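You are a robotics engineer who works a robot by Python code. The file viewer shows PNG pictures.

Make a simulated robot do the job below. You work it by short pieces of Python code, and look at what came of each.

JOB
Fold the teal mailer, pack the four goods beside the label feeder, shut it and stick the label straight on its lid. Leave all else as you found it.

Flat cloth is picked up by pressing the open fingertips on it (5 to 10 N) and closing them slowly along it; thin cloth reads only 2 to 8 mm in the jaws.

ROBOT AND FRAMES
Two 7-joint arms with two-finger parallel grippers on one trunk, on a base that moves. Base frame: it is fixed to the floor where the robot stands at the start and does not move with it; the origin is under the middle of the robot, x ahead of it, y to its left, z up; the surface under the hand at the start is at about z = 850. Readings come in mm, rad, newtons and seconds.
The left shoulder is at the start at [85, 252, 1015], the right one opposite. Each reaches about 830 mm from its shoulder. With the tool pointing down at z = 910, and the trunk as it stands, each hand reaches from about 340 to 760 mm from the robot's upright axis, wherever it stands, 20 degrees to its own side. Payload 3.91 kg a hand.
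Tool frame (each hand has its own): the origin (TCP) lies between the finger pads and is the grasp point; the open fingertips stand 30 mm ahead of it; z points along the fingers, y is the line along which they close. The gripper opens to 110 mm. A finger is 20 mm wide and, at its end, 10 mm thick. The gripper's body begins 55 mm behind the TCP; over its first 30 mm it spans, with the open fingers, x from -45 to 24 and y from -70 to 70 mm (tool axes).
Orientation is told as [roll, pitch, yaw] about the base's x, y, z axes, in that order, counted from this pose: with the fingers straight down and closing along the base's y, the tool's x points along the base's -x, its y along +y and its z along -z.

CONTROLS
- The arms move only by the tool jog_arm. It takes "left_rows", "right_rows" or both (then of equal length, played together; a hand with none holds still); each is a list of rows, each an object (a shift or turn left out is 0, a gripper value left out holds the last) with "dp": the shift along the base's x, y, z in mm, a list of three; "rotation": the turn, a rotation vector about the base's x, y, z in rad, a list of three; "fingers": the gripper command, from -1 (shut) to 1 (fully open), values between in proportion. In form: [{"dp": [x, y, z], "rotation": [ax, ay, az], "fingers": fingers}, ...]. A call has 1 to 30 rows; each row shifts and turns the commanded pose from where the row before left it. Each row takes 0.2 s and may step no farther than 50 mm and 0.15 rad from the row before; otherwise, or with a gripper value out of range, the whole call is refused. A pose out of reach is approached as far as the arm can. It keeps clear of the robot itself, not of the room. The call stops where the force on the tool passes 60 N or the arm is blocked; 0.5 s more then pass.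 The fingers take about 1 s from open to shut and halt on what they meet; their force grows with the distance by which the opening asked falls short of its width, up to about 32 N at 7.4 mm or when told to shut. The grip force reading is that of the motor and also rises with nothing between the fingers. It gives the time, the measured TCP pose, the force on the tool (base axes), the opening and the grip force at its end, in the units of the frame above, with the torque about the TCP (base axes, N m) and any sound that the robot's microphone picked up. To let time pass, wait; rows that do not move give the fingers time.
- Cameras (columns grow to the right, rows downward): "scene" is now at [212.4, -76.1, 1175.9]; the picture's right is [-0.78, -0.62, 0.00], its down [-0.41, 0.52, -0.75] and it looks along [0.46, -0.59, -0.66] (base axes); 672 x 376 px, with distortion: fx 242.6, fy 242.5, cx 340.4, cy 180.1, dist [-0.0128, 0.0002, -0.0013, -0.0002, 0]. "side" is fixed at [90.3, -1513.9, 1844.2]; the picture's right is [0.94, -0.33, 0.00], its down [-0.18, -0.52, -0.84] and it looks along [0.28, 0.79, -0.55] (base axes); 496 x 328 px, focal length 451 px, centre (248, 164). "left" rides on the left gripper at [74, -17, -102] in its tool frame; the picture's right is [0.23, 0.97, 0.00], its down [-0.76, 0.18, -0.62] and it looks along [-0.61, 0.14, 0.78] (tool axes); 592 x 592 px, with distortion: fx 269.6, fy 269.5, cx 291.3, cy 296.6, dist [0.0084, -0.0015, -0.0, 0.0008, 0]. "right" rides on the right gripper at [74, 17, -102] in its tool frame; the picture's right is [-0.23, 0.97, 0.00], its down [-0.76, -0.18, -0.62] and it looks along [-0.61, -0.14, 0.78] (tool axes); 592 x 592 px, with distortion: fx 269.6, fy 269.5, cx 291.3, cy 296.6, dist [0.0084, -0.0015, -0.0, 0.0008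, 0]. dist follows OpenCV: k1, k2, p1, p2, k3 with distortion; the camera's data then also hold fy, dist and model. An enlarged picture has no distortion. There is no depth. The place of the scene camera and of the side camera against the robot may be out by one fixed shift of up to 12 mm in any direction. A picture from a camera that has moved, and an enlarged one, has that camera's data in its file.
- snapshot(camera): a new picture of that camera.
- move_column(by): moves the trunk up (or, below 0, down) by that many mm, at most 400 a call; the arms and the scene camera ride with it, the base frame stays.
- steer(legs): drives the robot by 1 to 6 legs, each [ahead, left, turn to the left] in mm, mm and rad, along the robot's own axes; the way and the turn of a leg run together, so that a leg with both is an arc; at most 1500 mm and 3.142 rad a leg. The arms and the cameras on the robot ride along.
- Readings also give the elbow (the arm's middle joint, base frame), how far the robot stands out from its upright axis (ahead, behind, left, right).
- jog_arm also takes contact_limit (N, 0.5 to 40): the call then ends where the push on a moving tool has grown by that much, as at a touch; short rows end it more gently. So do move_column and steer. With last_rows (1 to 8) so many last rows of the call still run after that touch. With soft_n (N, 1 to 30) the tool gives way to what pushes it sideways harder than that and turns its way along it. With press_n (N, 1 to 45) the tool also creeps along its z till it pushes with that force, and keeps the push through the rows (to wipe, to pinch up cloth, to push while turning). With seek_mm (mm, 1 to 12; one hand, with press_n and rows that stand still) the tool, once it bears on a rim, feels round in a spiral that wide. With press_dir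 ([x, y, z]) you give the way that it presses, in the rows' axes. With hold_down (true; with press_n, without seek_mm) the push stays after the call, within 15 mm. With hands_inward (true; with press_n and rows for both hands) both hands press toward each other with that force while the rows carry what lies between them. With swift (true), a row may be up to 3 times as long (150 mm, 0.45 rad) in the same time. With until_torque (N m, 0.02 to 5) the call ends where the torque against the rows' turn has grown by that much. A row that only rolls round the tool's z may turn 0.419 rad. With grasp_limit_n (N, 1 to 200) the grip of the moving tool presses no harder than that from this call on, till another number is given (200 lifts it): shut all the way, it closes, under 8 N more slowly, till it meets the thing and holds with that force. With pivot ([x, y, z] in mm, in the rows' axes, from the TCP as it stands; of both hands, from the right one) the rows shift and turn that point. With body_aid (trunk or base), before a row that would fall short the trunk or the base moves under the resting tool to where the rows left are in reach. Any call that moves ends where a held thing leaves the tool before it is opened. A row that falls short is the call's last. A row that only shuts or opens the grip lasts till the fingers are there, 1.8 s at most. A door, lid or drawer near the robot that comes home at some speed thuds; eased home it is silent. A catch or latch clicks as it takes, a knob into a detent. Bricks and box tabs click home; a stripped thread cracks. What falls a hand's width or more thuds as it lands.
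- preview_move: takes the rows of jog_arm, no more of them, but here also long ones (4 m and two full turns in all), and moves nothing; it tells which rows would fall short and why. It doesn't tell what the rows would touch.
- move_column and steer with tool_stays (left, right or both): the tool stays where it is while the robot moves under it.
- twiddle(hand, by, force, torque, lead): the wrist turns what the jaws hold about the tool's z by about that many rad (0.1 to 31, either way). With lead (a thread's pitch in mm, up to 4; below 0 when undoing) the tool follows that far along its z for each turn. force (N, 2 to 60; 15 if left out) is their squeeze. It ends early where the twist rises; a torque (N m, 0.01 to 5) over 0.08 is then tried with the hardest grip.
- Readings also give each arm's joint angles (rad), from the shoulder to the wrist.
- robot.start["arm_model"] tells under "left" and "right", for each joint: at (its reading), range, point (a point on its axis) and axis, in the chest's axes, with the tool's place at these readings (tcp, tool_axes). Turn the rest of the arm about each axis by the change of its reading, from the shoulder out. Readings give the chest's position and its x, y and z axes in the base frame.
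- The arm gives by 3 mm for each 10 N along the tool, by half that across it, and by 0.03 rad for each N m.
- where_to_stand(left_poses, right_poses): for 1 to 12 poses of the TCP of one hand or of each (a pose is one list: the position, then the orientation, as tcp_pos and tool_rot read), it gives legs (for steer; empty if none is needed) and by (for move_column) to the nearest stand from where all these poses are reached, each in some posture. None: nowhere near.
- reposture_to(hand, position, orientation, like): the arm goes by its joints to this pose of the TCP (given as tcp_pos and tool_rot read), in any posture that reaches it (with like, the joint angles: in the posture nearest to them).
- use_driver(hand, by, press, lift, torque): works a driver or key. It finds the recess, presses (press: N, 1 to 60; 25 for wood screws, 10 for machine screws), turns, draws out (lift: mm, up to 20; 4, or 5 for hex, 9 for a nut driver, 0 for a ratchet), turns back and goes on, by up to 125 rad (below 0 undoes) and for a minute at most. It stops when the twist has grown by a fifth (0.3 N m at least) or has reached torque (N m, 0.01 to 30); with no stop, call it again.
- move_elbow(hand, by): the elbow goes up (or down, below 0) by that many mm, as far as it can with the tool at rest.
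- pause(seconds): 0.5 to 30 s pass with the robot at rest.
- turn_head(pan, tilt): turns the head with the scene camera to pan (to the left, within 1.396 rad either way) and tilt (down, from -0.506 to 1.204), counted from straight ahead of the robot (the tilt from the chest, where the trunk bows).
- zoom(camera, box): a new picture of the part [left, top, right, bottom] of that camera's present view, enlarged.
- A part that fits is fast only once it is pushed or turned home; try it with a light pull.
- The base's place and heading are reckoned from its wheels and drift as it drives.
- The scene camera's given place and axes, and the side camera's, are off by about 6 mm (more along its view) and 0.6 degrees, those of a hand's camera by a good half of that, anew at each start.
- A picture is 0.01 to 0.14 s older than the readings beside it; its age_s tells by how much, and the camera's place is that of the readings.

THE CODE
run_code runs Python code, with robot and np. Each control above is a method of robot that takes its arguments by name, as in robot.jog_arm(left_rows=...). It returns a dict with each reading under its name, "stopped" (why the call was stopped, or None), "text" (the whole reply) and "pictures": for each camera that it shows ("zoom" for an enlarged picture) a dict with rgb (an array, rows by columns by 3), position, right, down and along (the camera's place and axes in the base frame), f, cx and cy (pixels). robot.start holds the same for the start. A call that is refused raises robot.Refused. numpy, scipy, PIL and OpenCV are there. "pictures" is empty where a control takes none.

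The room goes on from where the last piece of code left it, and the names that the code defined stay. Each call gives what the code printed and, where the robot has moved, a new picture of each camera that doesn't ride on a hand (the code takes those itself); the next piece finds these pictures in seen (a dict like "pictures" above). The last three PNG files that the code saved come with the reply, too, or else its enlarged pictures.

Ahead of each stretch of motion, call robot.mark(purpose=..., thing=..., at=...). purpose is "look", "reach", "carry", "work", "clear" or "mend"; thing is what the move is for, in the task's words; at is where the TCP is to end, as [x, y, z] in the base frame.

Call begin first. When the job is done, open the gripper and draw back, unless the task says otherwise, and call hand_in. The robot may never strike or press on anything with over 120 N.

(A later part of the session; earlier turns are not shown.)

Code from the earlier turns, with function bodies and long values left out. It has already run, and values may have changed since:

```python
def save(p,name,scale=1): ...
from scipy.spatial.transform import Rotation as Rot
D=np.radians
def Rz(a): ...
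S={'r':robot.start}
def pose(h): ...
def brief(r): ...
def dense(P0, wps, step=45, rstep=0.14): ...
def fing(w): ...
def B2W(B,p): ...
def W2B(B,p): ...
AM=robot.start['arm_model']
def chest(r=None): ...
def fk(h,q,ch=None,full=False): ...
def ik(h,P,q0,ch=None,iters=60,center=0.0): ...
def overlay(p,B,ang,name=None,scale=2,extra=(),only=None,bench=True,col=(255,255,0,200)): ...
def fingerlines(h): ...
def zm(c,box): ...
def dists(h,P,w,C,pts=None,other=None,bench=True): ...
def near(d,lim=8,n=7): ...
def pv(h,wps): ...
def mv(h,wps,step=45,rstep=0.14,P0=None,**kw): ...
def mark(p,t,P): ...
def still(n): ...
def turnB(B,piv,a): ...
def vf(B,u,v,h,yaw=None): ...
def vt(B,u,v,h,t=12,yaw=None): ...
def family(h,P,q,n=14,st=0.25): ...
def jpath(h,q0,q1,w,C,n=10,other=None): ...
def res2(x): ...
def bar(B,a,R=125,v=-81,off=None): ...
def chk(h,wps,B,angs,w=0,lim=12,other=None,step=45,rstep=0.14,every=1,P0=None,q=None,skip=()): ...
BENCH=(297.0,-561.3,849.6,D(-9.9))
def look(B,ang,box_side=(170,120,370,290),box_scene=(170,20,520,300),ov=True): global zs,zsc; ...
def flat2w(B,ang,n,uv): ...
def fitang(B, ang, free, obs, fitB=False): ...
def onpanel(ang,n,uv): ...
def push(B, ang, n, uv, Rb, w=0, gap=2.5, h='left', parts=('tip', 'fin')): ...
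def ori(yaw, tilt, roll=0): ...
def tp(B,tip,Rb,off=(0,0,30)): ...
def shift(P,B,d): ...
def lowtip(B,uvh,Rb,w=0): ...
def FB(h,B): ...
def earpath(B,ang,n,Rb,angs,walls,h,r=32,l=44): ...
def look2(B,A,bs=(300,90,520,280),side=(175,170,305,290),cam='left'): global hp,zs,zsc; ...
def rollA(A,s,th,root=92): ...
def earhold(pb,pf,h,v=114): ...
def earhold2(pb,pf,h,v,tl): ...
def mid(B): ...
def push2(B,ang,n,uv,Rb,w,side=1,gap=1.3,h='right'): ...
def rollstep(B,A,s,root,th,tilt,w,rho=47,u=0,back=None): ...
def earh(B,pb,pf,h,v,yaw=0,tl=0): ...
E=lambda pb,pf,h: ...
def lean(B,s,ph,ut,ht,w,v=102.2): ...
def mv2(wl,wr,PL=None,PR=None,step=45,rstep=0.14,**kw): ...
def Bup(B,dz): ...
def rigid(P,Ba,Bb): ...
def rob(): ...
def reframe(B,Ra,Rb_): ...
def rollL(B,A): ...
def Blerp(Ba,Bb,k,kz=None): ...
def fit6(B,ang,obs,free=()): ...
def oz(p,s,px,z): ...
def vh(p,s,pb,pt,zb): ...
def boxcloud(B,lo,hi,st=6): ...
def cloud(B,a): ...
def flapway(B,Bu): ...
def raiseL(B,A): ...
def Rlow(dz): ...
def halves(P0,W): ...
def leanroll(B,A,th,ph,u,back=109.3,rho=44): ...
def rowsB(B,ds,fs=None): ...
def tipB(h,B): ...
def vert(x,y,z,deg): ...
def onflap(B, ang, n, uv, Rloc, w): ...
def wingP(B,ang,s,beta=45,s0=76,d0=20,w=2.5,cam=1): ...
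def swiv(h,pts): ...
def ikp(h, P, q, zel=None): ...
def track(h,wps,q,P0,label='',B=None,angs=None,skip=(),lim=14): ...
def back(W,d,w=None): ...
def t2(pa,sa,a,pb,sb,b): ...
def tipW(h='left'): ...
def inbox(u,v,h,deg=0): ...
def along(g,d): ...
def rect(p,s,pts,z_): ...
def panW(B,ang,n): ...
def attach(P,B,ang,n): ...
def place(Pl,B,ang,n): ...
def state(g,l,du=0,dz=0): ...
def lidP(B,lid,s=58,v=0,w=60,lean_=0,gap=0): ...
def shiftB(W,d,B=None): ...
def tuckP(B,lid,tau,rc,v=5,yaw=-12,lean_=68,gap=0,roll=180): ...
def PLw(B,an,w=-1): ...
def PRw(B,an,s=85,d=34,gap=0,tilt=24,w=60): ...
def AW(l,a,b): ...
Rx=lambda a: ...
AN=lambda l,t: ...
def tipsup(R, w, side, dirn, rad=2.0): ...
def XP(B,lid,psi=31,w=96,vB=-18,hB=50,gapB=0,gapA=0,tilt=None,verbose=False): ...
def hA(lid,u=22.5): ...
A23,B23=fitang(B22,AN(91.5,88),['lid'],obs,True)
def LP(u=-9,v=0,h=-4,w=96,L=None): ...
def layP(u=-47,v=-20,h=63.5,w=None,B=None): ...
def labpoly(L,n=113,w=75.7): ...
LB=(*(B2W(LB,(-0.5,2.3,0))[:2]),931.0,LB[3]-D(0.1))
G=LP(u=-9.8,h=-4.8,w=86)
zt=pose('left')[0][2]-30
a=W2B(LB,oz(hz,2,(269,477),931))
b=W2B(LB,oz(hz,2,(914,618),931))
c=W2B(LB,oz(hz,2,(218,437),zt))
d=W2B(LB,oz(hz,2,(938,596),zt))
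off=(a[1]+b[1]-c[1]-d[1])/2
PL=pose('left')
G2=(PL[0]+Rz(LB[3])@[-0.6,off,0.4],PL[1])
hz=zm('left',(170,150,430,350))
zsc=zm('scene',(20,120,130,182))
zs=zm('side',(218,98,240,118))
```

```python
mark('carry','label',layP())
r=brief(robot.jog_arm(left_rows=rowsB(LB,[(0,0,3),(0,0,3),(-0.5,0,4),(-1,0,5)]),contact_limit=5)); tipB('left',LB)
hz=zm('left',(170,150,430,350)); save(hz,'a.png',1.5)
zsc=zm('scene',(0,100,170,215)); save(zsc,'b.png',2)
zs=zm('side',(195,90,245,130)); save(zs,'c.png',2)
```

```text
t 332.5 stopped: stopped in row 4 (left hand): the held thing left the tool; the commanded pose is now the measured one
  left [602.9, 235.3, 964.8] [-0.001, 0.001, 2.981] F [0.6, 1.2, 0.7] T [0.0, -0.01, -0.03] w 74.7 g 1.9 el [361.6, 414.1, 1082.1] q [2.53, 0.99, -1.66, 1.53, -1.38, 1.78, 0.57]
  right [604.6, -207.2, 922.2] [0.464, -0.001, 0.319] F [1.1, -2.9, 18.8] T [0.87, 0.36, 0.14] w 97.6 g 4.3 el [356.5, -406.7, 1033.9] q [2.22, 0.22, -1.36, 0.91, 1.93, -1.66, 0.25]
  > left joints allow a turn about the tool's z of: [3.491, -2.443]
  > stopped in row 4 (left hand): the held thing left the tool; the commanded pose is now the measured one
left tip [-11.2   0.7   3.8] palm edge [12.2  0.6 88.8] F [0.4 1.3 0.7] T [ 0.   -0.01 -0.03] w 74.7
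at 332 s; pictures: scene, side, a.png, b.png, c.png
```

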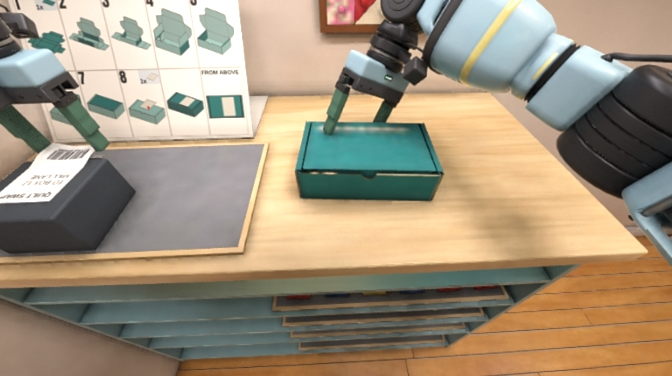

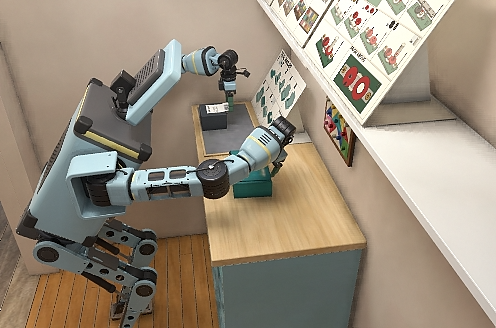

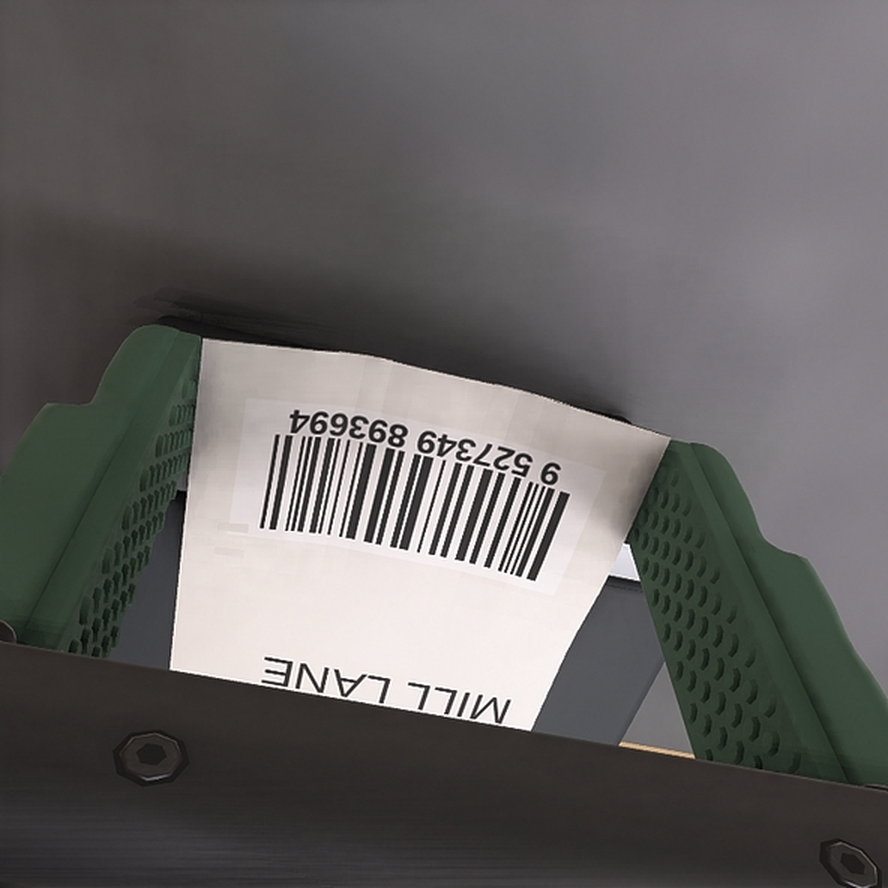

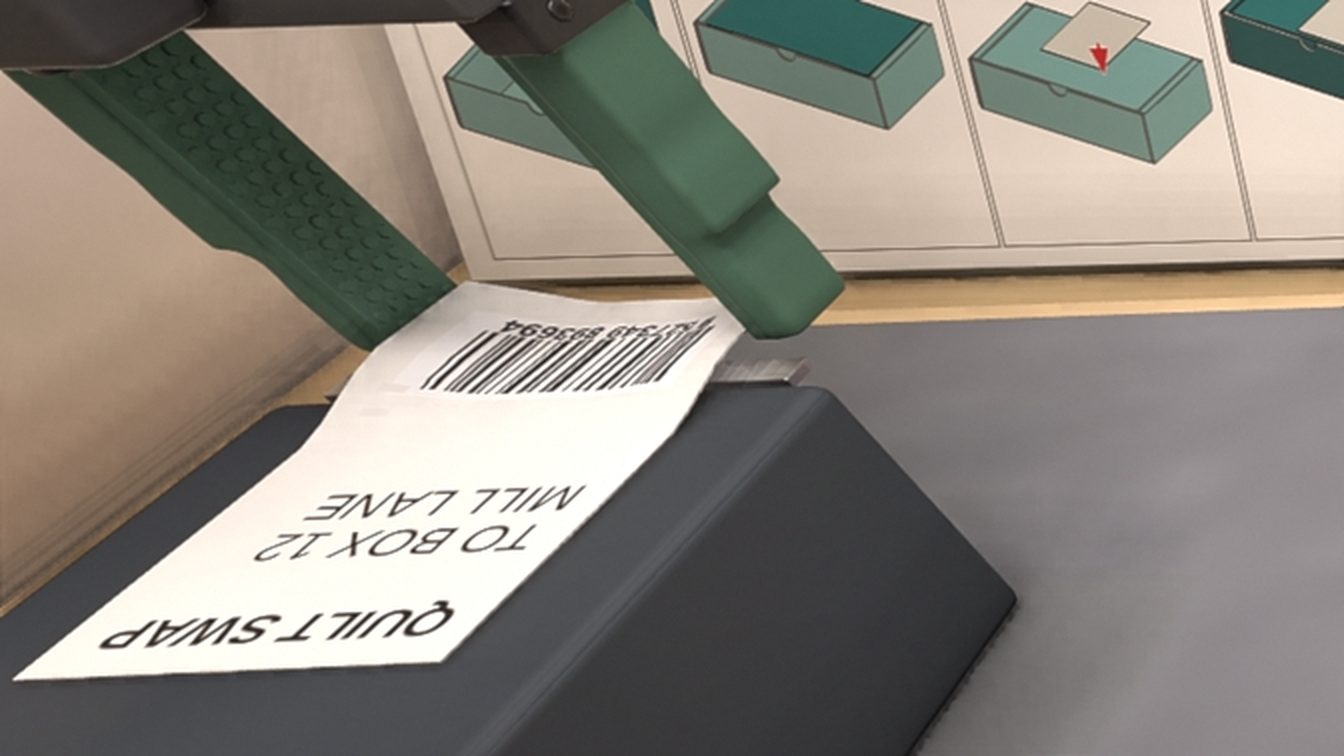

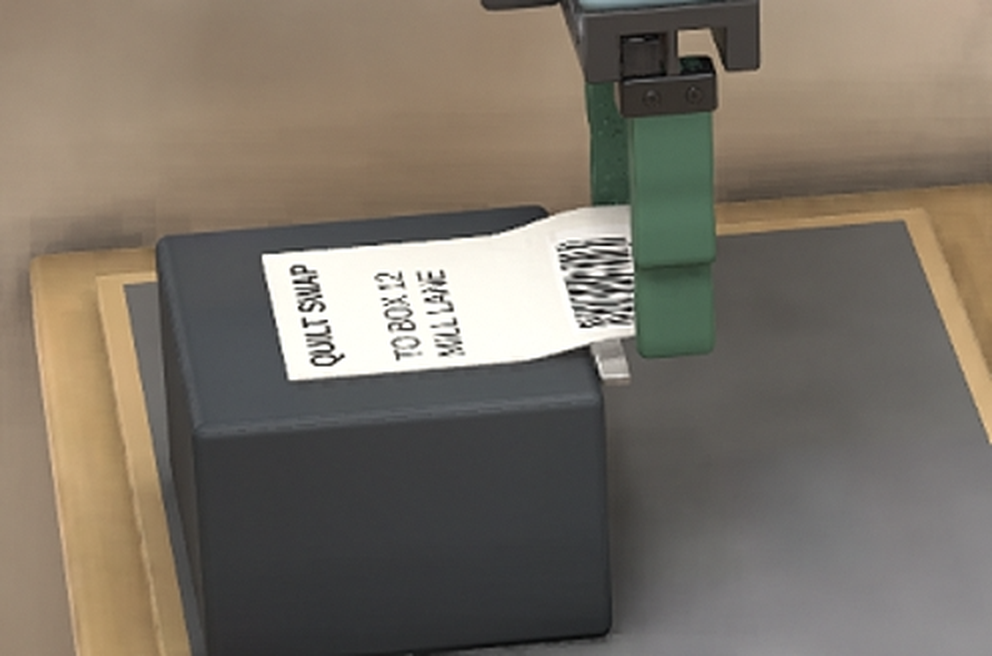

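```python
def GP(u,h,al,v=0.9): return tp(LB,(u,v,h),ori(0,al,180),off=(0,0,25.5))
PL=pose('left'); print(W2B(LB,PL[0]+PL[1]@[0,0,25.5]).round(1))
W=[GP(-11.4,9.5,7),GP(-11.8,11,14),GP(-12.6,13,20)]
r=mv('left',W,P0=PL,rstep=0.07); tipB('left',LB); PLc=W[-1]
def lookL():
    global hz,zsc,zs
    hz=zm('left',(170,150,430,350)); save(hz,'a.png',1.5)
    zsc=zm('scene',(0,85,190,215)); save(zsc,'b.png',2)
    zs=zm('side',(195,85,245,125)); save(zs,'c.png',2)
lookL()
```

```text
[-11.2   0.7   8.3]
t 334.0 stopped: None
  left [593.2, 237.1, 968.5] [0.001, 0.355, 2.978] F [0.4, -0.9, 0.1] T [-0.01, 0.0, -0.02] w 74.2 g 0.1 el [320.8, 456.4, 1065.4] q [2.53, 1.18, -1.6, 1.86, -1.58, 1.54, 0.69]
  right [604.6, -207.2, 922.2] [0.464, -0.001, 0.319] F [0.5, -2.0, 17.8] T [0.84, 0.35, 0.14] w 97.6 g 3.3 el [355.9, -408.5, 1031.2] q [2.22, 0.22, -1.36, 0.91, 1.93, -1.66, 0.25]
  > left joints allow a turn about the tool's z of: [3.665, -2.269]
left tip [-10.7   0.8   9.4] palm edge [-18.2   0.9  97.2] F [ 0.5 -0.8  0.1] T [-0.01 -0.   -0.02] w 74.2
at 334 s; pictures: scene, side, a.png, b.png, c.png
```

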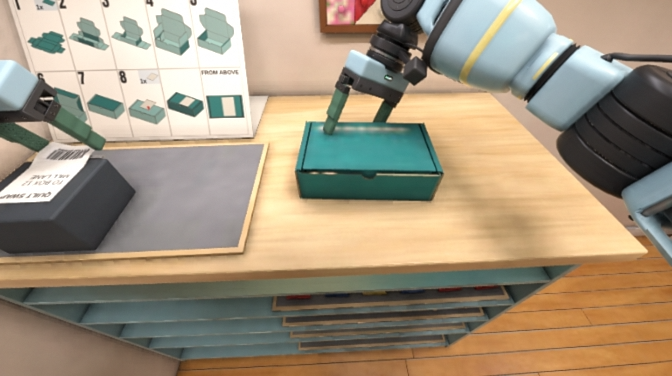

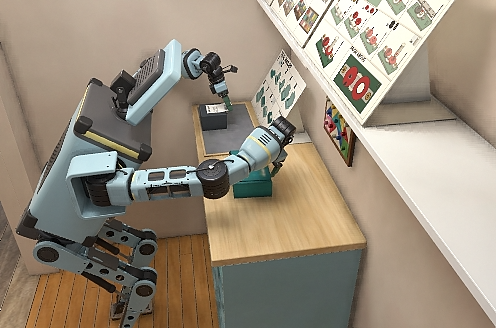

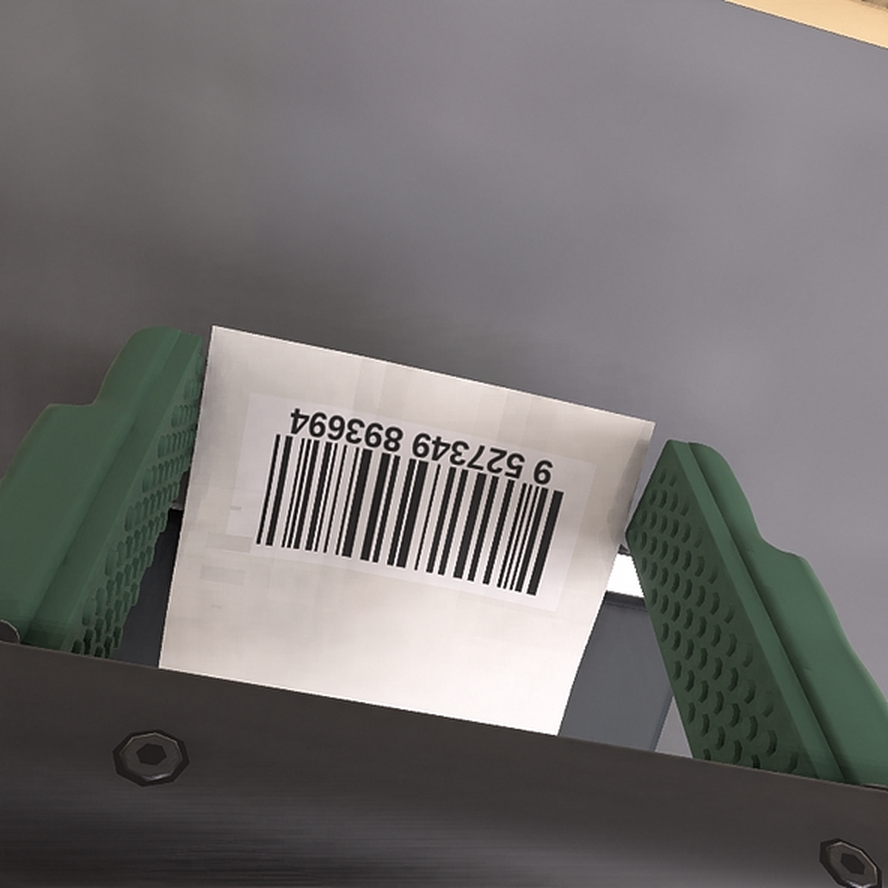

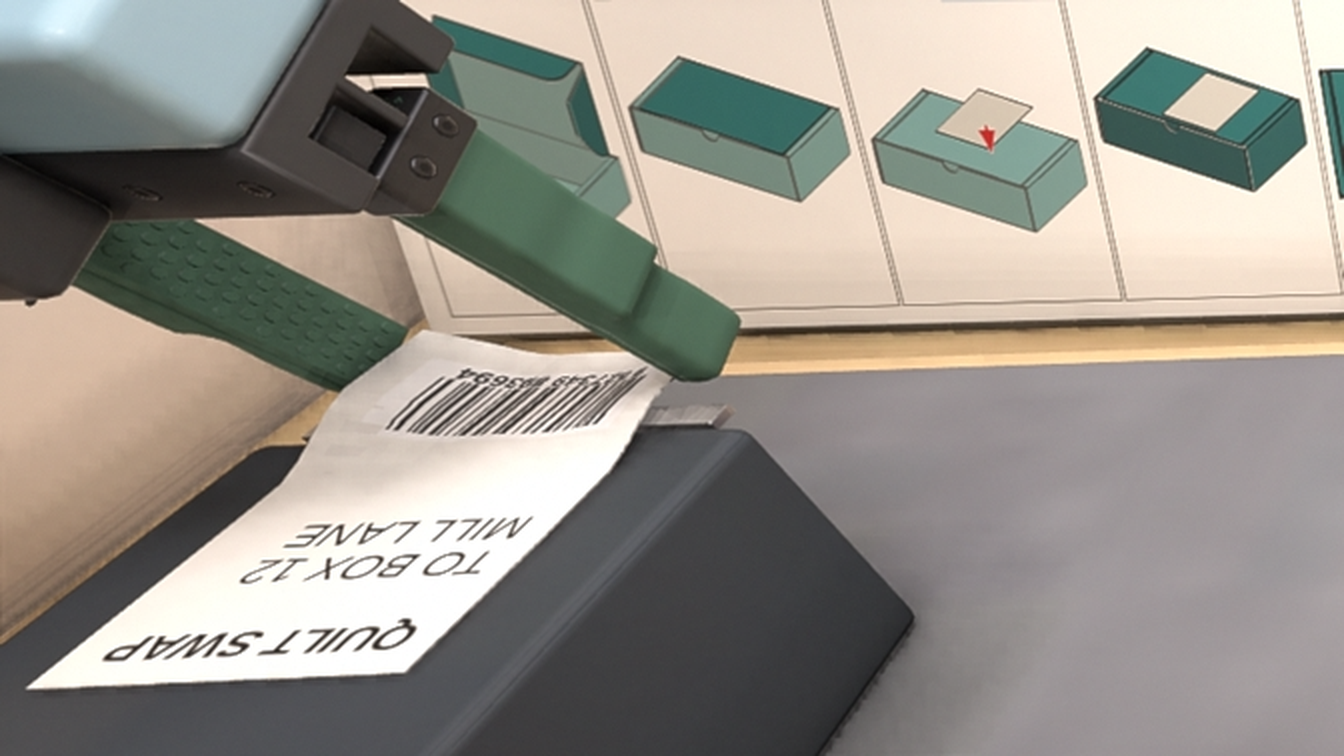

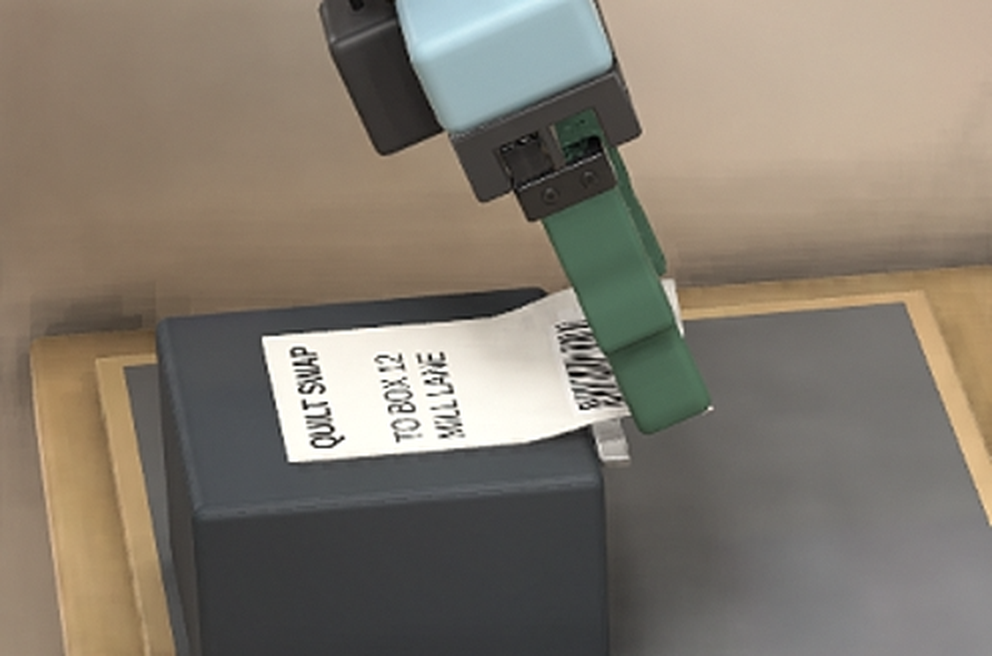

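```python
print([l for l in S['r']['text'].split('\n') if l.startswith(('stands','robot x','trunk','chest'))]); print(W2B(BENCH,np.array(S['r']['left_elbow'])))
def SP(B,tip,tilt=12,pitch=0,w=None):
    # right hand from the right side: fingers along +v, sloping down by tilt; jaws up/down; camera toward the robot; pitch raises the far (+u) side
    R=Rot.from_rotvec([0,-D(pitch),0]).as_matrix()@Rx(90-tilt)@ori(0,0,0); return (*tp(B,tip,R),w)
qr=np.array(S['r']['right_joint angles'])
for tilt in (5,12,20):
  for v in (-5,5):
    G=SP(LB,(-11,v,5),tilt); q=qr; A=pose('right')
    for P in dense(A,[SP(B23,(20,60,170),45),G]): q,e,pts=ik('right',P[:2],q)
    print(tilt,v,q.round(2),round(e,1),'wrist',W2B(BENCH,pts[5]).round(0),'el',W2B(BENCH,pts[3]).round(0),near(dists('right',G[:2],24,cloud(B23,A23),pts),40,7))
print(pv('right',[(pose('right')[0]+[0,0,60],pose('right')[1]),SP(B23,(20,60,170),45),SP(LB,(-11,-60,15),14),SP(LB,(-11,-5,5),12),SP(LB,(-20,-5,60),5,25)]))
print(t2(hz,1.5,(213,326),zsc,2,(424,331)),t2(hz,1.5,(655,423),zs,2,(713,409)))
```

```text
['trunk travel left (down, up): [-274.0, 241.0]', 'robot x, y, heading: [-1.8, -44.0, -0.177]', 'stands out: [727.0, 320.0, 617.0, 373.0]', 'chest position: [64.0, -56.3, 1025.4]', 'chest axes: [[0.8075, -0.1428, -0.5723], [0.1742, 0.9847, 0.0001], [0.5635, -0.0998, 0.8201]]']
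[-151.52664339 1006.63767381  215.8       ]
5 -5 [ 2.03 -0.38 -1.51  0.7   2.84 -0.51  0.09] 0.7 wrist [167. 612. 106.] el [ -6. 356. 121.] fore/sideL:-18 fore/front:-16 fore/stripL:-16 fore/eFL:-15 fore/inL:-14 fore/lid:-12 fore/tuck:-11
5 5 [ 2.03 -0.38 -1.52  0.72  2.84 -0.48  0.1 ] 10.6 wrist [161. 616. 106.] el [ -6. 356. 122.] fore/sideL:-15 fore/front:-14 fore/stripL:-13 fore/eFL:-12 fore/inL:-11 fore/lid:-10 fore/tuck:-8
12 -5 [ 2.14 -0.38 -1.64  0.71  2.84 -0.5   0.25] 3.0 wrist [165. 615. 132.] el [ -3. 356. 151.] fin-/label:-2 tip-/label:-0 fin-/feeder:4 tip-/feeder:5 fore/sideL:8 fore/stripL:9 fore/front:10
12 5 [ 2.14 -0.38 -1.65  0.73  2.84 -0.47  0.26] 13.1 wrist [160. 618. 132.] el [ -3. 356. 152.] fin-/label:-4 tip-/label:0 fin-/feeder:4 tip-/feeder:5 fore/sideL:10 fore/stripL:11 fore/front:11
20 -5 [ 2.11 -0.38 -1.43  0.7   2.2  -0.6   0.69] 36.7 wrist [170. 612. 162.] el [ -3. 356. 149.] fin-/label:-4 tip-/label:-3 fin-/feeder:4 tip-/feeder:5 tip+/label:14 tip+/feeder:20 fin+/label:23
20 5 [ 2.13 -0.38 -1.47  0.67  2.22 -0.56  0.73] 82.6 wrist [176. 608. 161.] el [ -3. 356. 153.] fin-/label:-7 tip-/label:-3 fin-/feeder:4 tip-/feeder:5 tip+/label:14 tip+/feeder:20 fin+/label:23
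right hand would fall short: row 4, 5 (row 4: the arm would meet the robot's body; short by 35.0 mm and 0.017 rad; no clear posture reaches the last pose from here; it does with the base 100.0 mm ahead and 0.0 to the left; with body_aid the robot looks for a place from which the rows are in reach)
(array([622.3, 268.8, 938.7]), array([1.2, 1.2])) (array([608.5, 196.5, 933.8]), array([1., 1.]))
at 334 s; pictures: scene, side
```

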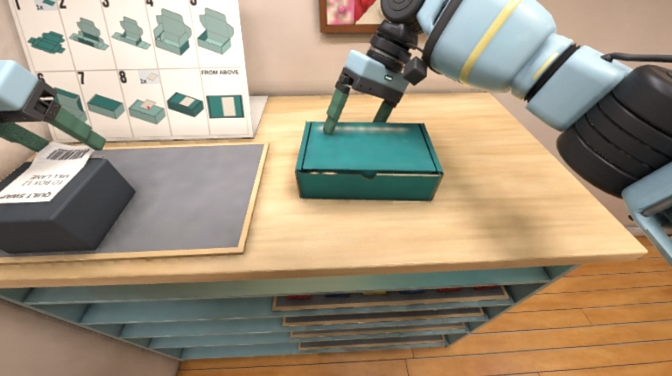

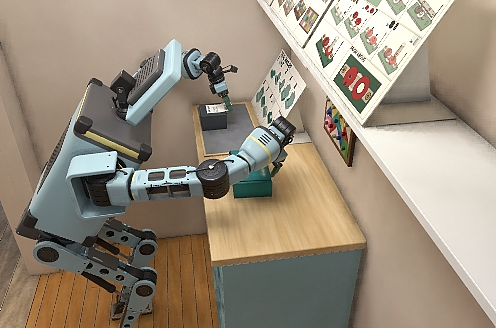

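```python
zs=zm('side',(20,170,270,328)); save(zs,'a.png',2)
zsc=zm('scene',(150,230,520,376)); save(zsc,'b.png',1.5)
print(robot.start.get('text','')[:1500])
```

```text
time_s: 0.0
left_tcp_pos: [431.2, -23.8, 1082.1]
left_tool_rot: [0.0, -0.002, -0.001]
left_force: [1.0, -0.8, -0.5]
left_ft_torque: [0.0, 0.01, -0.03]
left_width: 110.0
left_grip_force: 0.1
left_joint angles: [2.505, 0.073, -1.161, 1.485, -1.253, 2.011, -1.59]
left_elbow: [395.1, 246.9, 1134.0]
right_tcp_pos: [354.1, -483.2, 1039.1]
right_tool_rot: [0.0, 0.0, -0.002]
right_force: [0.6, 1.1, 0.6]
right_ft_torque: [0.0, 0.01, -0.02]
right_width: 109.9
right_grip_force: 0.1
right_joint angles: [0.976, 2.056, -0.047, 1.93, 2.124, -1.717, 0.298]
right_elbow: [58.0, -544.1, 1170.3]
trunk travel left (down, up): [-275.0, 239.0]
robot x, y, heading: [1.6, -0.2, -0.0]
stands out: [488.0, 319.0, 320.0, 622.0]
chest position: [67.9, 0.0, 1026.5]
chest axes: [[0.82, 0.0, -0.5723], [0.0, 1.0, 0.0], [0.5723, 0.0, 0.82]]
head pan, tilt: [-0.899, 0.726]
at 334 s; pictures: a.png, b.png
```

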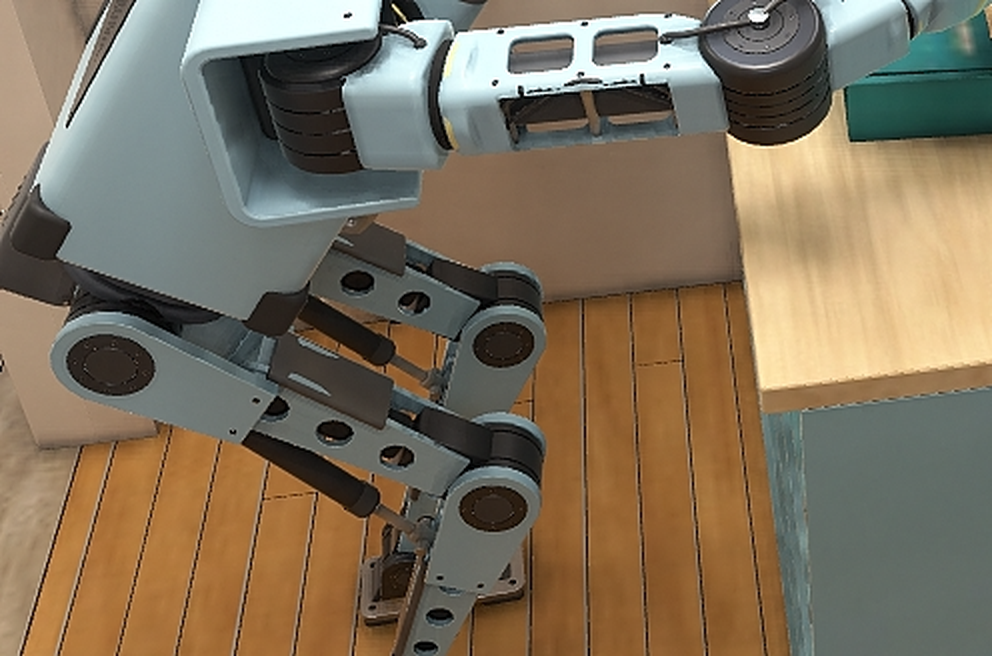

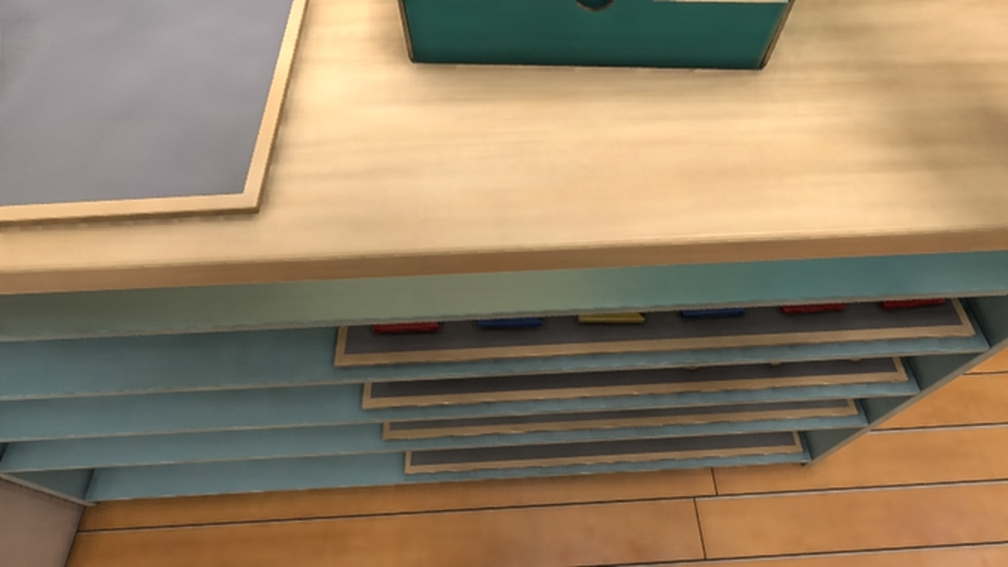

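```python
def standT(da,db,dth):
    r0=rob(); p=np.array([r0[0],r0[1],0])+Rz(BENCH[3])@[da,db,0]; return (p[0],p[1],0,r0[3]+D(dth))
def chestAt(St):
    c,C=chest(); P=rigid((c,C),rob(),St); return P
def asnow(P,St): return (*rigid(P[:2],St,rob()),)+tuple(P[2:])
keyR={'mid':SP(B23,(10,120,175),35),'pre':SP(LB,(-10,-60,12),12),'pinch':SP(LB,(-10,-5,4),12),'peel':SP(LB,(-22,-5,52),6,28),'carry':SP(B23,(35,150,150),10,10),'lay':SP(B23,(46,-25,82),8,8),'out':SP(B23,(46,-90,90),10,0)}
def tryStand(St,verbose=False):
    ch=chestAt(St); q=np.array(S['r']['right_joint angles']); A=rigid(pose('right'),rob(),St); A=(A[0]+[0,0,70],A[1]); out=[]
    for k,W in keyR.items():
        worst=0
        for P in dense(A,[W]): q,e,pts=ik('right',P[:2],q,ch,center=0.3); worst=max(worst,e)
        d=dists('right',W[:2],24,{k_:v for k_,v in cloud(B23,A23).items() if k_ not in('label',)},pts); d={k_:v for k_,v in d.items() if k_.startswith(('wrist','fore','elb'))}
        out.append((k,round(worst),round(min(d.values())),q.round(1).tolist(),W2B(BENCH,pts[3]).round(0).tolist())); A=W
    return out
print(AM['right']['range'].round(2).tolist())
for st in [(100,0,0),(130,60,0),(100,100,0),(60,30,20),(100,40,15),(130,0,15),(150,100,0)]:
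    St=standT(*st); o=tryStand(St); print(st,[(x[0],x[1],x[2]) for x in o]); print('    ',o[2][3:],o[5][3:])
    wp=[(pose('right')[0]+[0,0,70],pose('right')[1])]+[asnow(w,St) for w in keyR.values()]
    print('    ',pv('right',wp)[:230])
```

```text
[[-1.15, 2.97], [-0.4, 2.57], [-2.57, 2.57], [0.03, 2.51], [-2.86, 2.86], [-2.01, 2.01], [-3.0, 3.0]]
(100, 0, 0) [('mid', 0, 76), ('pre', 0, -47), ('pinch', 0, -36), ('peel', 0, -16), ('carry', 0, -40), ('lay', 0, -73), ('out', 0, -56)]
     ([1.9, -0.3, -1.3, 1.3, 1.5, -0.4, 1.3], [104.0, 318.0, 85.0]) ([1.2, 0.6, -0.3, 1.9, 1.9, -1.2, 0.7], [-25.0, 36.0, -64.0])
     every row is in reach
(130, 60, 0) [('mid', 0, 70), ('pre', 0, -55), ('pinch', 0, -53), ('peel', 0, -54), ('carry', 0, -57), ('lay', 0, -75), ('out', 0, -55)]
     ([1.8, -0.1, -1.3, 1.6, 1.2, -0.5, 1.5], [140.0, 319.0, 53.0]) ([1.0, 0.6, -0.1, 2.0, 2.0, -1.3, 0.7], [-35.0, 67.0, -67.0])
     every row is in reach
(100, 100, 0) [('mid', 0, 64), ('pre', 0, -54), ('pinch', 0, -54), ('peel', 0, -53), ('carry', 0, -68), ('lay', 0, -65), ('out', 0, -42)]
     ([1.8, 0.0, -1.2, 1.6, 1.4, -0.5, 1.4], [111.0, 326.0, 44.0]) ([1.1, 0.7, -0.0, 1.8, 2.0, -1.4, 0.6], [-52.0, 100.0, -54.0])
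     every row is in reach
(60, 30, 20) [('mid', 0, 72), ('pre', 0, -67), ('pinch', 0, -64), ('peel', 0, -54), ('carry', 0, -59), ('lay', 0, -76), ('out', 0, -55)]
     ([1.6, 0.2, -1.0, 1.7, 1.1, -0.7, 1.5], [131.0, 335.0, 9.0]) ([0.7, 0.7, 0.4, 2.0, 2.0, -1.3, 0.7], [-36.0, 74.0, -69.0])
     every row is in reach
(100, 40, 15) [('mid', 0, 73), ('pre', 0, -66), ('pinch', 0, -64), ('peel', 0, -54), ('carry', 0, -52), ('lay', 0, -79), ('out', 0, -59)]
     ([1.6, 0.1, -1.1, 1.7, 1.0, -0.7, 1.6], [151.0, 334.0, 7.0]) ([0.7, 0.7, 0.4, 2.1, 2.0, -1.3, 0.7], [-30.0, 66.0, -73.0])
     every row is in reach
(130, 0, 15) [('mid', 0, 82), ('pre', 0, -66), ('pinch', 0, -62), ('peel', 0, -54), ('carry', 0, -44), ('lay', 0, -85), ('out', 0, -68)]
     ([1.7, 0.0, -1.1, 1.7, 0.9, -0.7, 1.7], [174.0, 332.0, 12.0]) ([0.7, 0.7, 0.3, 2.3, 1.9, -1.2, 0.8], [-8.0, 30.0, -80.0])
     every row is in reach
(150, 100, 0) [('mid', 0, 65), ('pre', 0, -61), ('pinch', 0, -57), ('peel', 0, -54), ('carry', 0, -67), ('lay', 0, -74), ('out', 0, -52)]
     ([1.7, 0.0, -1.2, 1.8, 1.1, -0.6, 1.6], [151.0, 328.0, 23.0]) ([0.9, 0.7, 0.1, 2.0, 2.1, -1.4, 0.6], [-42.0, 89.0, -66.0])
     every row is in reach
at 334 s; pictures: scene, side
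```

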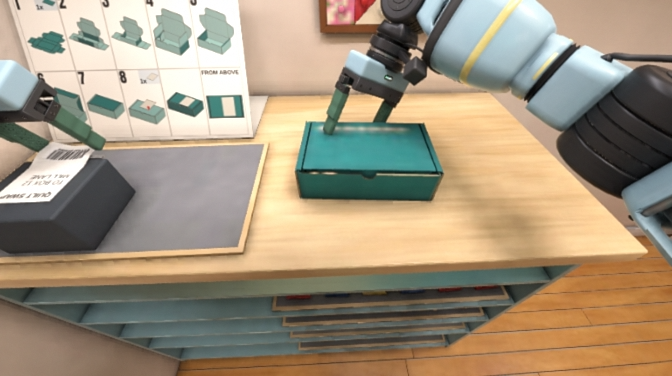

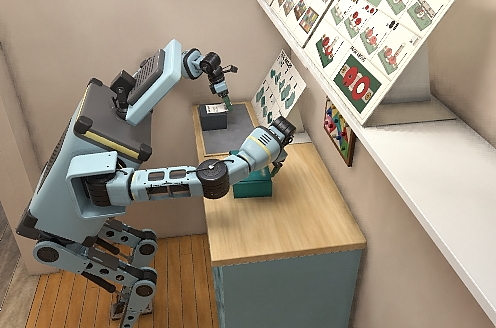

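```python
CL={k_:v for k_,v in cloud(B23,A23).items() if k_ not in('label',)}
def armclear(h,pts,P,w=24):
    d=dists(h,P[:2],w,CL,pts); d={k_:v for k_,v in d.items() if k_.startswith(('wrist','fore','elb'))}; k=min(d,key=d.get); return d[k],k
def nullscan(h,P,q,ch,n=40,st=0.06):
    res=[]
    for sg in(1,-1):
        qq=q.copy(); prev=None
        for i in range(n):
            p,T,pts,axs=fk(h,qq,ch,True); J=np.vstack([np.cross(axs,p-pts).T/300,axs.T]); nv=np.linalg.svd(J)[2][-1]
            if prev is None:
                p2=fk(h,qq+nv*0.01,ch,True)[2]; nv=nv*np.sign(p2[3][2]-pts[3][2])*sg
            elif nv@prev<0: nv=-nv
            prev=nv; q2=qq+nv*st; lo,hi=AM[h]['range'].T
            if (q2<lo+0.03).any() or (q2>hi-0.03).any(): break
            qq,e,pts=ik(h,P[:2],q2,ch,iters=10); res.append((pts[3][2]-849.6,armclear(h,pts,P)[0],qq.copy()))
    return sorted(res,key=lambda x:x[0])
def tryStand(St):
    ch=chestAt(St); q=np.array(S['r']['right_joint angles']); A=rigid(pose('right'),rob(),St); A=(A[0]+[0,0,70],A[1])
    for k,W in keyR.items():
        worst=0
        for P in dense(A,[W]): q,e,pts=ik('right',P[:2],q,ch); worst=max(worst,e)
        c=armclear('right',pts,W); s=''
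        if k in('pinch','lay'):
            ns=nullscan('right',W,q,ch); s=' best %s'%[(round(x[0]),round(x[1])) for x in ns[-1:]+[max(ns,key=lambda x:x[1])]] if ns else ''
        print('   ',k,round(worst),round(c[0]),c[1],q.round(1).tolist(),W2B(BENCH,pts[3]).round(0).tolist(),s); A=W
for st in [(100,0,0),(130,60,0),(100,120,0),(100,40,15)]:
    print(st); tryStand(standT(*st))
```

```text
(100, 0, 0)
    mid 0 136 fore/stripR [2.2, 0.6, -1.2, 1.9, 1.9, -1.0, 1.4] [96.0, 54.0, 194.0] 
    pre 0 -22 elb/sideR [2.0, -0.1, -1.4, 1.5, 1.5, -0.4, 1.4] [122.0, 259.0, 96.0] 
    pinch 0 -29 elb/tuck [1.9, -0.3, -1.4, 1.3, 1.6, -0.4, 1.3] [106.0, 316.0, 93.0]  best [(179, 14), (179, 14)]
    peel 0 -5 elb/lid [2.0, -0.2, -1.4, 1.4, 1.2, -0.2, 1.2] [114.0, 308.0, 118.0] 
    carry 0 42 fore/stripR [1.9, 0.6, -1.2, 1.9, 1.9, -0.5, 1.0] [87.0, 46.0, 108.0] 
    lay 0 8 elb/bench [1.5, 1.0, -0.8, 1.9, 2.3, -0.8, 0.4] [-25.0, -54.0, 47.0]  best [(129, 52), (129, 52)]
    out 0 33 fore/bench [1.5, 1.1, -0.8, 1.9, 2.5, -0.9, 0.4] [-55.0, -80.0, 69.0] 
(130, 60, 0)
    mid 0 131 elb/bench [2.2, 0.7, -1.2, 2.0, 2.0, -1.0, 1.4] [91.0, 59.0, 186.0] 
    pre 0 -24 elb/sideR [2.0, 0.1, -1.4, 1.8, 1.3, -0.4, 1.7] [156.0, 256.0, 94.0] 
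    pinch 0 -29 elb/lid [2.0, -0.0, -1.4, 1.6, 1.2, -0.4, 1.7] [153.0, 311.0, 93.0]  best [(189, 18), (189, 18)]
    peel 0 -24 elb/lid [2.0, -0.0, -1.4, 1.7, 0.9, -0.3, 1.6] [154.0, 309.0, 98.0] 
    carry 0 49 fore/stripR [2.0, 0.8, -1.3, 2.1, 2.1, -0.4, 0.9] [77.0, 44.0, 130.0] 
    lay 0 33 fore/bench [1.5, 1.2, -0.9, 2.0, 2.6, -0.8, 0.2] [-48.0, -35.0, 85.0]  best [(124, 51), (124, 51)]
    out 0 53 fore/bench [1.5, 1.3, -0.8, 1.9, 2.7, -1.0, 0.2] [-78.0, -51.0, 110.0] 
(100, 120, 0)
    mid 0 119 elb/bench [2.2, 0.9, -1.1, 2.0, 2.1, -1.1, 1.2] [37.0, 90.0, 174.0] 
    pre 0 -32 elb/sideR [1.9, 0.3, -1.4, 1.8, 1.6, -0.4, 1.4] [118.0, 262.0, 86.0] 
    pinch 0 -36 elb/lid [1.9, 0.1, -1.4, 1.7, 1.5, -0.4, 1.4] [124.0, 314.0, 86.0]  best [(189, 18), (189, 18)]
    peel 0 -22 elb/lid [2.0, 0.1, -1.4, 1.8, 1.1, -0.3, 1.3] [127.0, 309.0, 100.0] 
    carry 0 36 fore/stripR [1.9, 0.9, -1.1, 2.0, 2.3, -0.6, 0.6] [23.0, 84.0, 104.0] 
    lay 0 33 fore/bench [1.5, 1.2, -0.8, 1.8, 2.7, -1.0, 0.1] [-81.0, 24.0, 85.0]  best [(117, 48), (117, 48)]
    out 0 51 fore/bench [1.5, 1.3, -0.8, 1.7, 2.7, -1.2, 0.2] [-99.0, 13.0, 105.0] 
(100, 40, 15)
    mid 0 128 elb/bench [2.2, 1.1, -1.1, 2.2, 1.9, -1.0, 1.5] [111.0, 54.0, 183.0] 
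    pre 0 -32 elb/stripR [1.9, 0.4, -1.3, 1.9, 1.0, -0.4, 1.9] [187.0, 258.0, 86.0] 
    pinch 0 -40 elb/lid [1.9, 0.2, -1.4, 1.7, 1.0, -0.4, 1.9] [184.0, 312.0, 82.0]  best [(183, 16), (183, 16)]
    peel 0 -32 elb/lid [1.9, 0.2, -1.3, 1.8, 0.7, -0.4, 1.8] [186.0, 313.0, 90.0] 
    carry 0 58 fore/sideR [2.1, 1.2, -1.4, 2.2, 2.1, -0.3, 0.9] [92.0, 33.0, 156.0] 
    lay 10 57 fore/bench [2.9, 1.7, -2.4, 2.1, 2.8, -0.7, -0.0] [-49.0, -45.0, 136.0] 
    out 0 55 fore/bench [2.9, 1.8, -2.3, 2.0, 2.7, -1.0, 0.2] [-79.0, -49.0, 113.0]
at 334 s; pictures: none, as the robot has not moved
```

```python
def keys(tilt): return {'mid':SP(B23,(10,150,190),tilt+10),'pre':SP(LB,(-10,-60,4+55*np.tan(D(tilt))),tilt),'pinch':SP(LB,(-10,-5,3),tilt),'peel':SP(LB,(-22,-5,52),10,28),'carry':SP(B23,(35,150,150),12,10),'lay':SP(B23,(46,-25,82),12,8)}
def tryStand(St,tilt,up=0,bow=0):
    c,C=chestAt(St); ch=(c+[0,0,up],C@Rot.from_rotvec([0,-D(bow),0]).as_matrix()); q=np.array(S['r']['right_joint angles']); A=rigid(pose('right'),rob(),St); A=(A[0]+[0,0,70+up],A[1]); o=[]
    q,e,pts=ik('right',A,q,ch)
    for k,W in keys(tilt).items():
        worst=0
        for P in dense(A,[W]): q,e,pts=ik('right',P[:2],q,ch); worst=max(worst,e)
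        c=armclear('right',pts,W); s=f'{k} {round(c[0])}'+(f' ERR{worst:.0f}' if worst>1 else '')
        if k in('pinch','lay'):
            ns=nullscan('right',W,q,ch); b=max(ns,key=lambda x:x[1]) if ns else (0,0,q); s+=f' q{q.round(1).tolist()} elz {pts[3][2]-849.6:.0f} best {b[1]:.0f}@{b[0]:.0f}'
        o.append(s); A=W
    print('   ',' | '.join(o))
for st,tilt,up,bow in [((100,0,0),20,0,0),((100,60,0),20,0,0),((60,100,0),20,0,0),((100,0,0),15,100,0),((100,60,0),15,100,0),((100,60,0),15,100,15),((100,60,0),15,150,20),((60,100,0),15,120,15)]:
    print(st,tilt,up,bow); tryStand(standT(*st),tilt,up,bow)
```

```text
(100, 0, 0) 20 0 0
    mid 128 | pre 17 | pinch 2 q[2.0, -0.3, -1.4, 1.2, 1.6, -0.5, 1.3] elz 125 best 51@226 | peel 15 | carry 55 | lay 34 q[1.6, 1.0, -1.0, 2.0, 2.3, -0.7, 0.4] elz 74 best 69@154
(100, 60, 0) 20 0 0
    mid 121 | pre 12 | pinch 0 q[2.0, -0.1, -1.4, 1.5, 1.5, -0.5, 1.5] elz 123 best 55@240 | peel 3 | carry 51 | lay 42 q[1.6, 1.1, -1.0, 1.9, 2.5, -0.9, 0.3] elz 89 best 68@148
(60, 100, 0) 20 0 0
    mid 113 | pre 0 | pinch -6 q[2.0, 0.0, -1.4, 1.5, 1.7, -0.6, 1.2] elz 112 best 51@226 | peel 1 | carry 36 | lay 32 q[1.5, 1.0, -0.8, 1.7, 2.5, -1.1, 0.2] elz 72 best 66@139
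(100, 0, 0) 15 100 0
    mid 133 | pre 16 | pinch 4 q[1.7, -0.3, -1.4, 1.2, 1.6, -0.4, 1.0] elz 137 best 33@213 | peel 25 | carry 66 | lay 61 q[1.4, 1.0, -1.0, 1.9, 2.3, -0.7, 0.2] elz 127 best 69@200
(100, 60, 0) 15 100 0
    mid 130 | pre 12 | pinch 1 q[1.8, -0.1, -1.5, 1.4, 1.5, -0.4, 1.2] elz 132 best 35@219 | peel 15 | carry 64 | lay 68 q[1.4, 1.1, -1.0, 1.8, 2.5, -0.8, 0.0] elz 148 best 69@199
(100, 60, 0) 15 100 15
    mid 136 | pre 21 | pinch 8 q[1.5, -0.1, -1.5, 1.4, 1.6, -0.3, 1.2] elz 147 best 35@220 | peel 21 | carry 70 | lay 69 q[2.3, 0.9, -2.5, 1.8, 0.5, 0.8, 2.2] elz 324 best 69@193
(100, 60, 0) 15 150 20
    mid 145 | pre 27 | pinch 14 q[1.3, -0.1, -1.5, 1.3, 1.7, -0.3, 0.9] elz 161 best 37@225 | peel 30 | carry 70 | lay 69 q[2.1, 0.9, -2.5, 1.8, 0.6, 0.8, 2.1] elz 350 best 69@194
(60, 100, 0) 15 120 15
    mid 135 | pre 17 | pinch 5 q[1.4, 0.0, -1.4, 1.4, 1.8, -0.4, 0.8] elz 141 best 35@218 | peel 32 | carry 57 | lay 69 q[1.1, 1.0, -0.9, 1.6, 2.5, -1.0, -0.0] elz 151 best 69@209
at 334 s; pictures: none, as the robot has not moved
```

```python
def showscan(St,W,q):
    ch=chestAt(St); ns=nullscan('right',W,q,ch)
    for x in ns[::4]+ns[-1:]: print('      elz',round(x[0]),'clr',round(x[1]),x[2].round(2).tolist())
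for st in [(110,15,0),(125,25,0)]:
    St=standT(*st); print(st); tryStand(St,18)
    ch=chestAt(St); q=np.array([2.0,-0.3,-1.4,1.2,1.6,-0.5,1.3]); W=keys(18)['pinch']; q,e,pts=ik('right',W[:2],q,ch); showscan(St,W,q)
PL=pose('left'); print(W2B(BENCH,PL[0]+PL[1]@[0,0,30]).round(0))
WL=[(*tp(LB,(-10,0,24),ori(0,14,180)),74),(*tp(LB,(-25,-8,70),ori(0,5,180)),50),(*tp(LB,(-62,-20,118),ori(0,0,180)),36)]
q=np.array(S['r']['left_joint angles']); A=PL
for P in dense(PL,WL): q,e,pts=ik('left',P[:2],q); print(q.round(2),round(e),W2B(BENCH,pts[3]).round(0))
```

```text
(110, 15, 0)
    mid 123 | pre 11 | pinch -1 q[2.0, -0.2, -1.4, 1.3, 1.5, -0.4, 1.5] elz 121 best 45@225 | peel 9 | carry 58 | lay 40 q[1.6, 1.1, -1.0, 2.0, 2.4, -0.7, 0.4] elz 84 best 69@155
      elz 17 clr -49 [1.62, -0.36, -0.97, 1.34, 1.1, -0.88, 1.26]
      elz 40 clr -54 [1.72, -0.3, -1.1, 1.34, 1.2, -0.77, 1.32]
      elz 67 clr -52 [1.83, -0.26, -1.22, 1.34, 1.31, -0.65, 1.38]
      elz 96 clr -26 [1.94, -0.23, -1.35, 1.34, 1.41, -0.53, 1.43]
      elz 135 clr 9 [2.08, -0.21, -1.5, 1.34, 1.57, -0.38, 1.46]
      elz 164 clr 22 [2.18, -0.2, -1.61, 1.34, 1.72, -0.28, 1.43]
      elz 186 clr 31 [2.26, -0.21, -1.7, 1.34, 1.89, -0.2, 1.35]
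      elz 201 clr 36 [2.31, -0.22, -1.75, 1.34, 2.08, -0.15, 1.23]
      elz 209 clr 39 [2.34, -0.22, -1.79, 1.34, 2.26, -0.12, 1.08]
      elz 216 clr 42 [2.37, -0.23, -1.81, 1.34, 2.44, -0.1, 0.93]
      elz 220 clr 43 [2.38, -0.23, -1.83, 1.34, 2.62, -0.09, 0.77]
      elz 224 clr 45 [2.4, -0.24, -1.85, 1.34, 2.8, -0.09, 0.61]
      elz 224 clr 45 [2.4, -0.24, -1.85, 1.34, 2.8, -0.09, 0.61]
(125, 25, 0)
    mid 123 | pre 13 | pinch 3 q[2.0, -0.2, -1.5, 1.4, 1.4, -0.4, 1.6] elz 125 best 48@235 | peel 3 | carry 62 | lay 45 q[1.6, 1.1, -1.0, 2.0, 2.5, -0.7, 0.3] elz 93 best 69@155
      elz -2 clr -58 [1.54, -0.36, -0.94, 1.44, 1.02, -0.95, 1.29]
      elz 20 clr -55 [1.65, -0.3, -1.05, 1.44, 1.11, -0.84, 1.37]
      elz 47 clr -54 [1.76, -0.24, -1.17, 1.44, 1.19, -0.72, 1.44]
      elz 77 clr -45 [1.88, -0.2, -1.3, 1.44, 1.28, -0.59, 1.51]
      elz 111 clr -11 [2.0, -0.18, -1.42, 1.44, 1.36, -0.47, 1.58]
      elz 155 clr 18 [2.15, -0.17, -1.58, 1.44, 1.48, -0.31, 1.64]
      elz 189 clr 32 [2.27, -0.17, -1.7, 1.44, 1.59, -0.19, 1.66]
      elz 213 clr 41 [2.35, -0.19, -1.79, 1.44, 1.75, -0.09, 1.6]
      elz 224 clr 44 [2.39, -0.2, -1.82, 1.44, 1.93, -0.06, 1.46]
      elz 228 clr 46 [2.41, -0.2, -1.84, 1.44, 2.11, -0.04, 1.3]
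      elz 231 clr 47 [2.41, -0.2, -1.85, 1.44, 2.29, -0.03, 1.13]
      elz 232 clr 47 [2.42, -0.21, -1.86, 1.44, 2.46, -0.03, 0.97]
      elz 234 clr 48 [2.43, -0.21, -1.86, 1.44, 2.63, -0.02, 0.8]
      elz 235 clr 48 [2.43, -0.21, -1.87, 1.44, 2.8, -0.02, 0.63]
      elz 235 clr 48 [2.43, -0.21, -1.87, 1.44, 2.8, -0.02, 0.63]
[165. 838.  91.]
[ 2.56  1.11 -1.6   1.75 -1.5   1.66  0.65] 0 [-137.  994.  228.]
[ 2.6   1.06 -1.59  1.67 -1.43  1.76  0.64] 0 [-126.  984.  241.]
[ 2.63  1.   -1.58  1.59 -1.36  1.87  0.63] 0 [-115.  973.  254.]
[ 2.68  0.98 -1.56  1.58 -1.31  1.95  0.66] 0 [-115.  970.  264.]
[ 2.79  0.96 -1.65  1.56 -1.21  1.99  0.68] 0 [-121.  965.  285.]
at 334 s; pictures: none, as the robot has not moved
```

```python
WL=[(*tp(LB,(-10,0,24),ori(0,14,180)),74),(*tp(LB,(-25,-12,75),ori(0,11,180)),50),(*tp(LB,(-62,-40,140),ori(0,12,180)),30)]
PR=pose('right'); M0=SP(B23,(25,80,185),42,w=26)
WR=[(PR[0]+Rz(B23[3])@[3,0,12],PR[1],97,8),(PR[0]+Rz(B23[3])@[5,0,55],PR[1],97),M0]
q=chk('right',WR,B23,A23,w=97,lim=14,every=2); print(pv('right',WR)); print(pv('left',WL))
robot.mark(purpose='mend',thing='label',at=np.round(M0[0]).tolist())
r=mv2(WL,WR,PL=PL,PR=PR); print(W2B(BENCH,np.array(S['r']['left_elbow'])).round(0),W2B(BENCH,np.array(S['r']['right_elbow'])).round(0))
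zb=zm('scene',(280,105,460,215)); save(zb,'a.png',2)
zsc=zm('scene',(0,120,150,215)); save(zsc,'b.png',2)
zs=zm('side',(200,95,242,125)); save(zs,'c.png',2)
```

```text
2 [59. 29. 54.] q [2.2, 0.2, -1.4, 0.9, 1.9, -1.7, 0.2]  tip-/back:8 fin-/back:12 tip+/lid:13 fin-/lid:14
3 [61. 29. 97.] q [2.3, 0.2, -1.3, 0.8, 2.0, -1.8, 0.2]  
4 [ 53.  40. 114.] q [2.3, 0.2, -1.3, 0.9, 2.0, -1.7, 0.4]  
6 [ 39.  60. 149.] q [2.3, 0.3, -1.2, 1.1, 2.0, -1.5, 0.7]  
8 [ 25.  80. 185.] q [2.3, 0.4, -1.2, 1.4, 2.0, -1.3, 1.1]  
every row is in reach
every row is in reach
t 336.1 stopped: None
  left [541.5, 203.7, 1099.7] [0.002, 0.2, 2.979] F [1.1, 0.0, -0.7] T [-0.01, 0.0, 0.0] w 46.9 g 0.0 el [336.5, 421.9, 1131.0] q [2.78, 1.0, -1.52, 1.7, -1.3, 1.92, 0.77]
  right [576.2, -157.9, 1047.9] [0.794, 0.013, -0.25] F [0.0, -0.1, 1.3] T [0.01, 0.01, 0.01] w 26.0 g 0.1 el [323.5, -470.3, 1059.2] q [2.28, 0.42, -1.2, 1.36, 1.97, -1.29, 1.07]
  > left joints allow a turn about the tool's z of: [3.665, -2.269]
  > right joints allow a turn about the tool's z of: [2.269, -4.014]
[-130.  975.  281.] [ 10.  94. 210.]
at 337 s; pictures: scene, side, a.png, b.png, c.png
```

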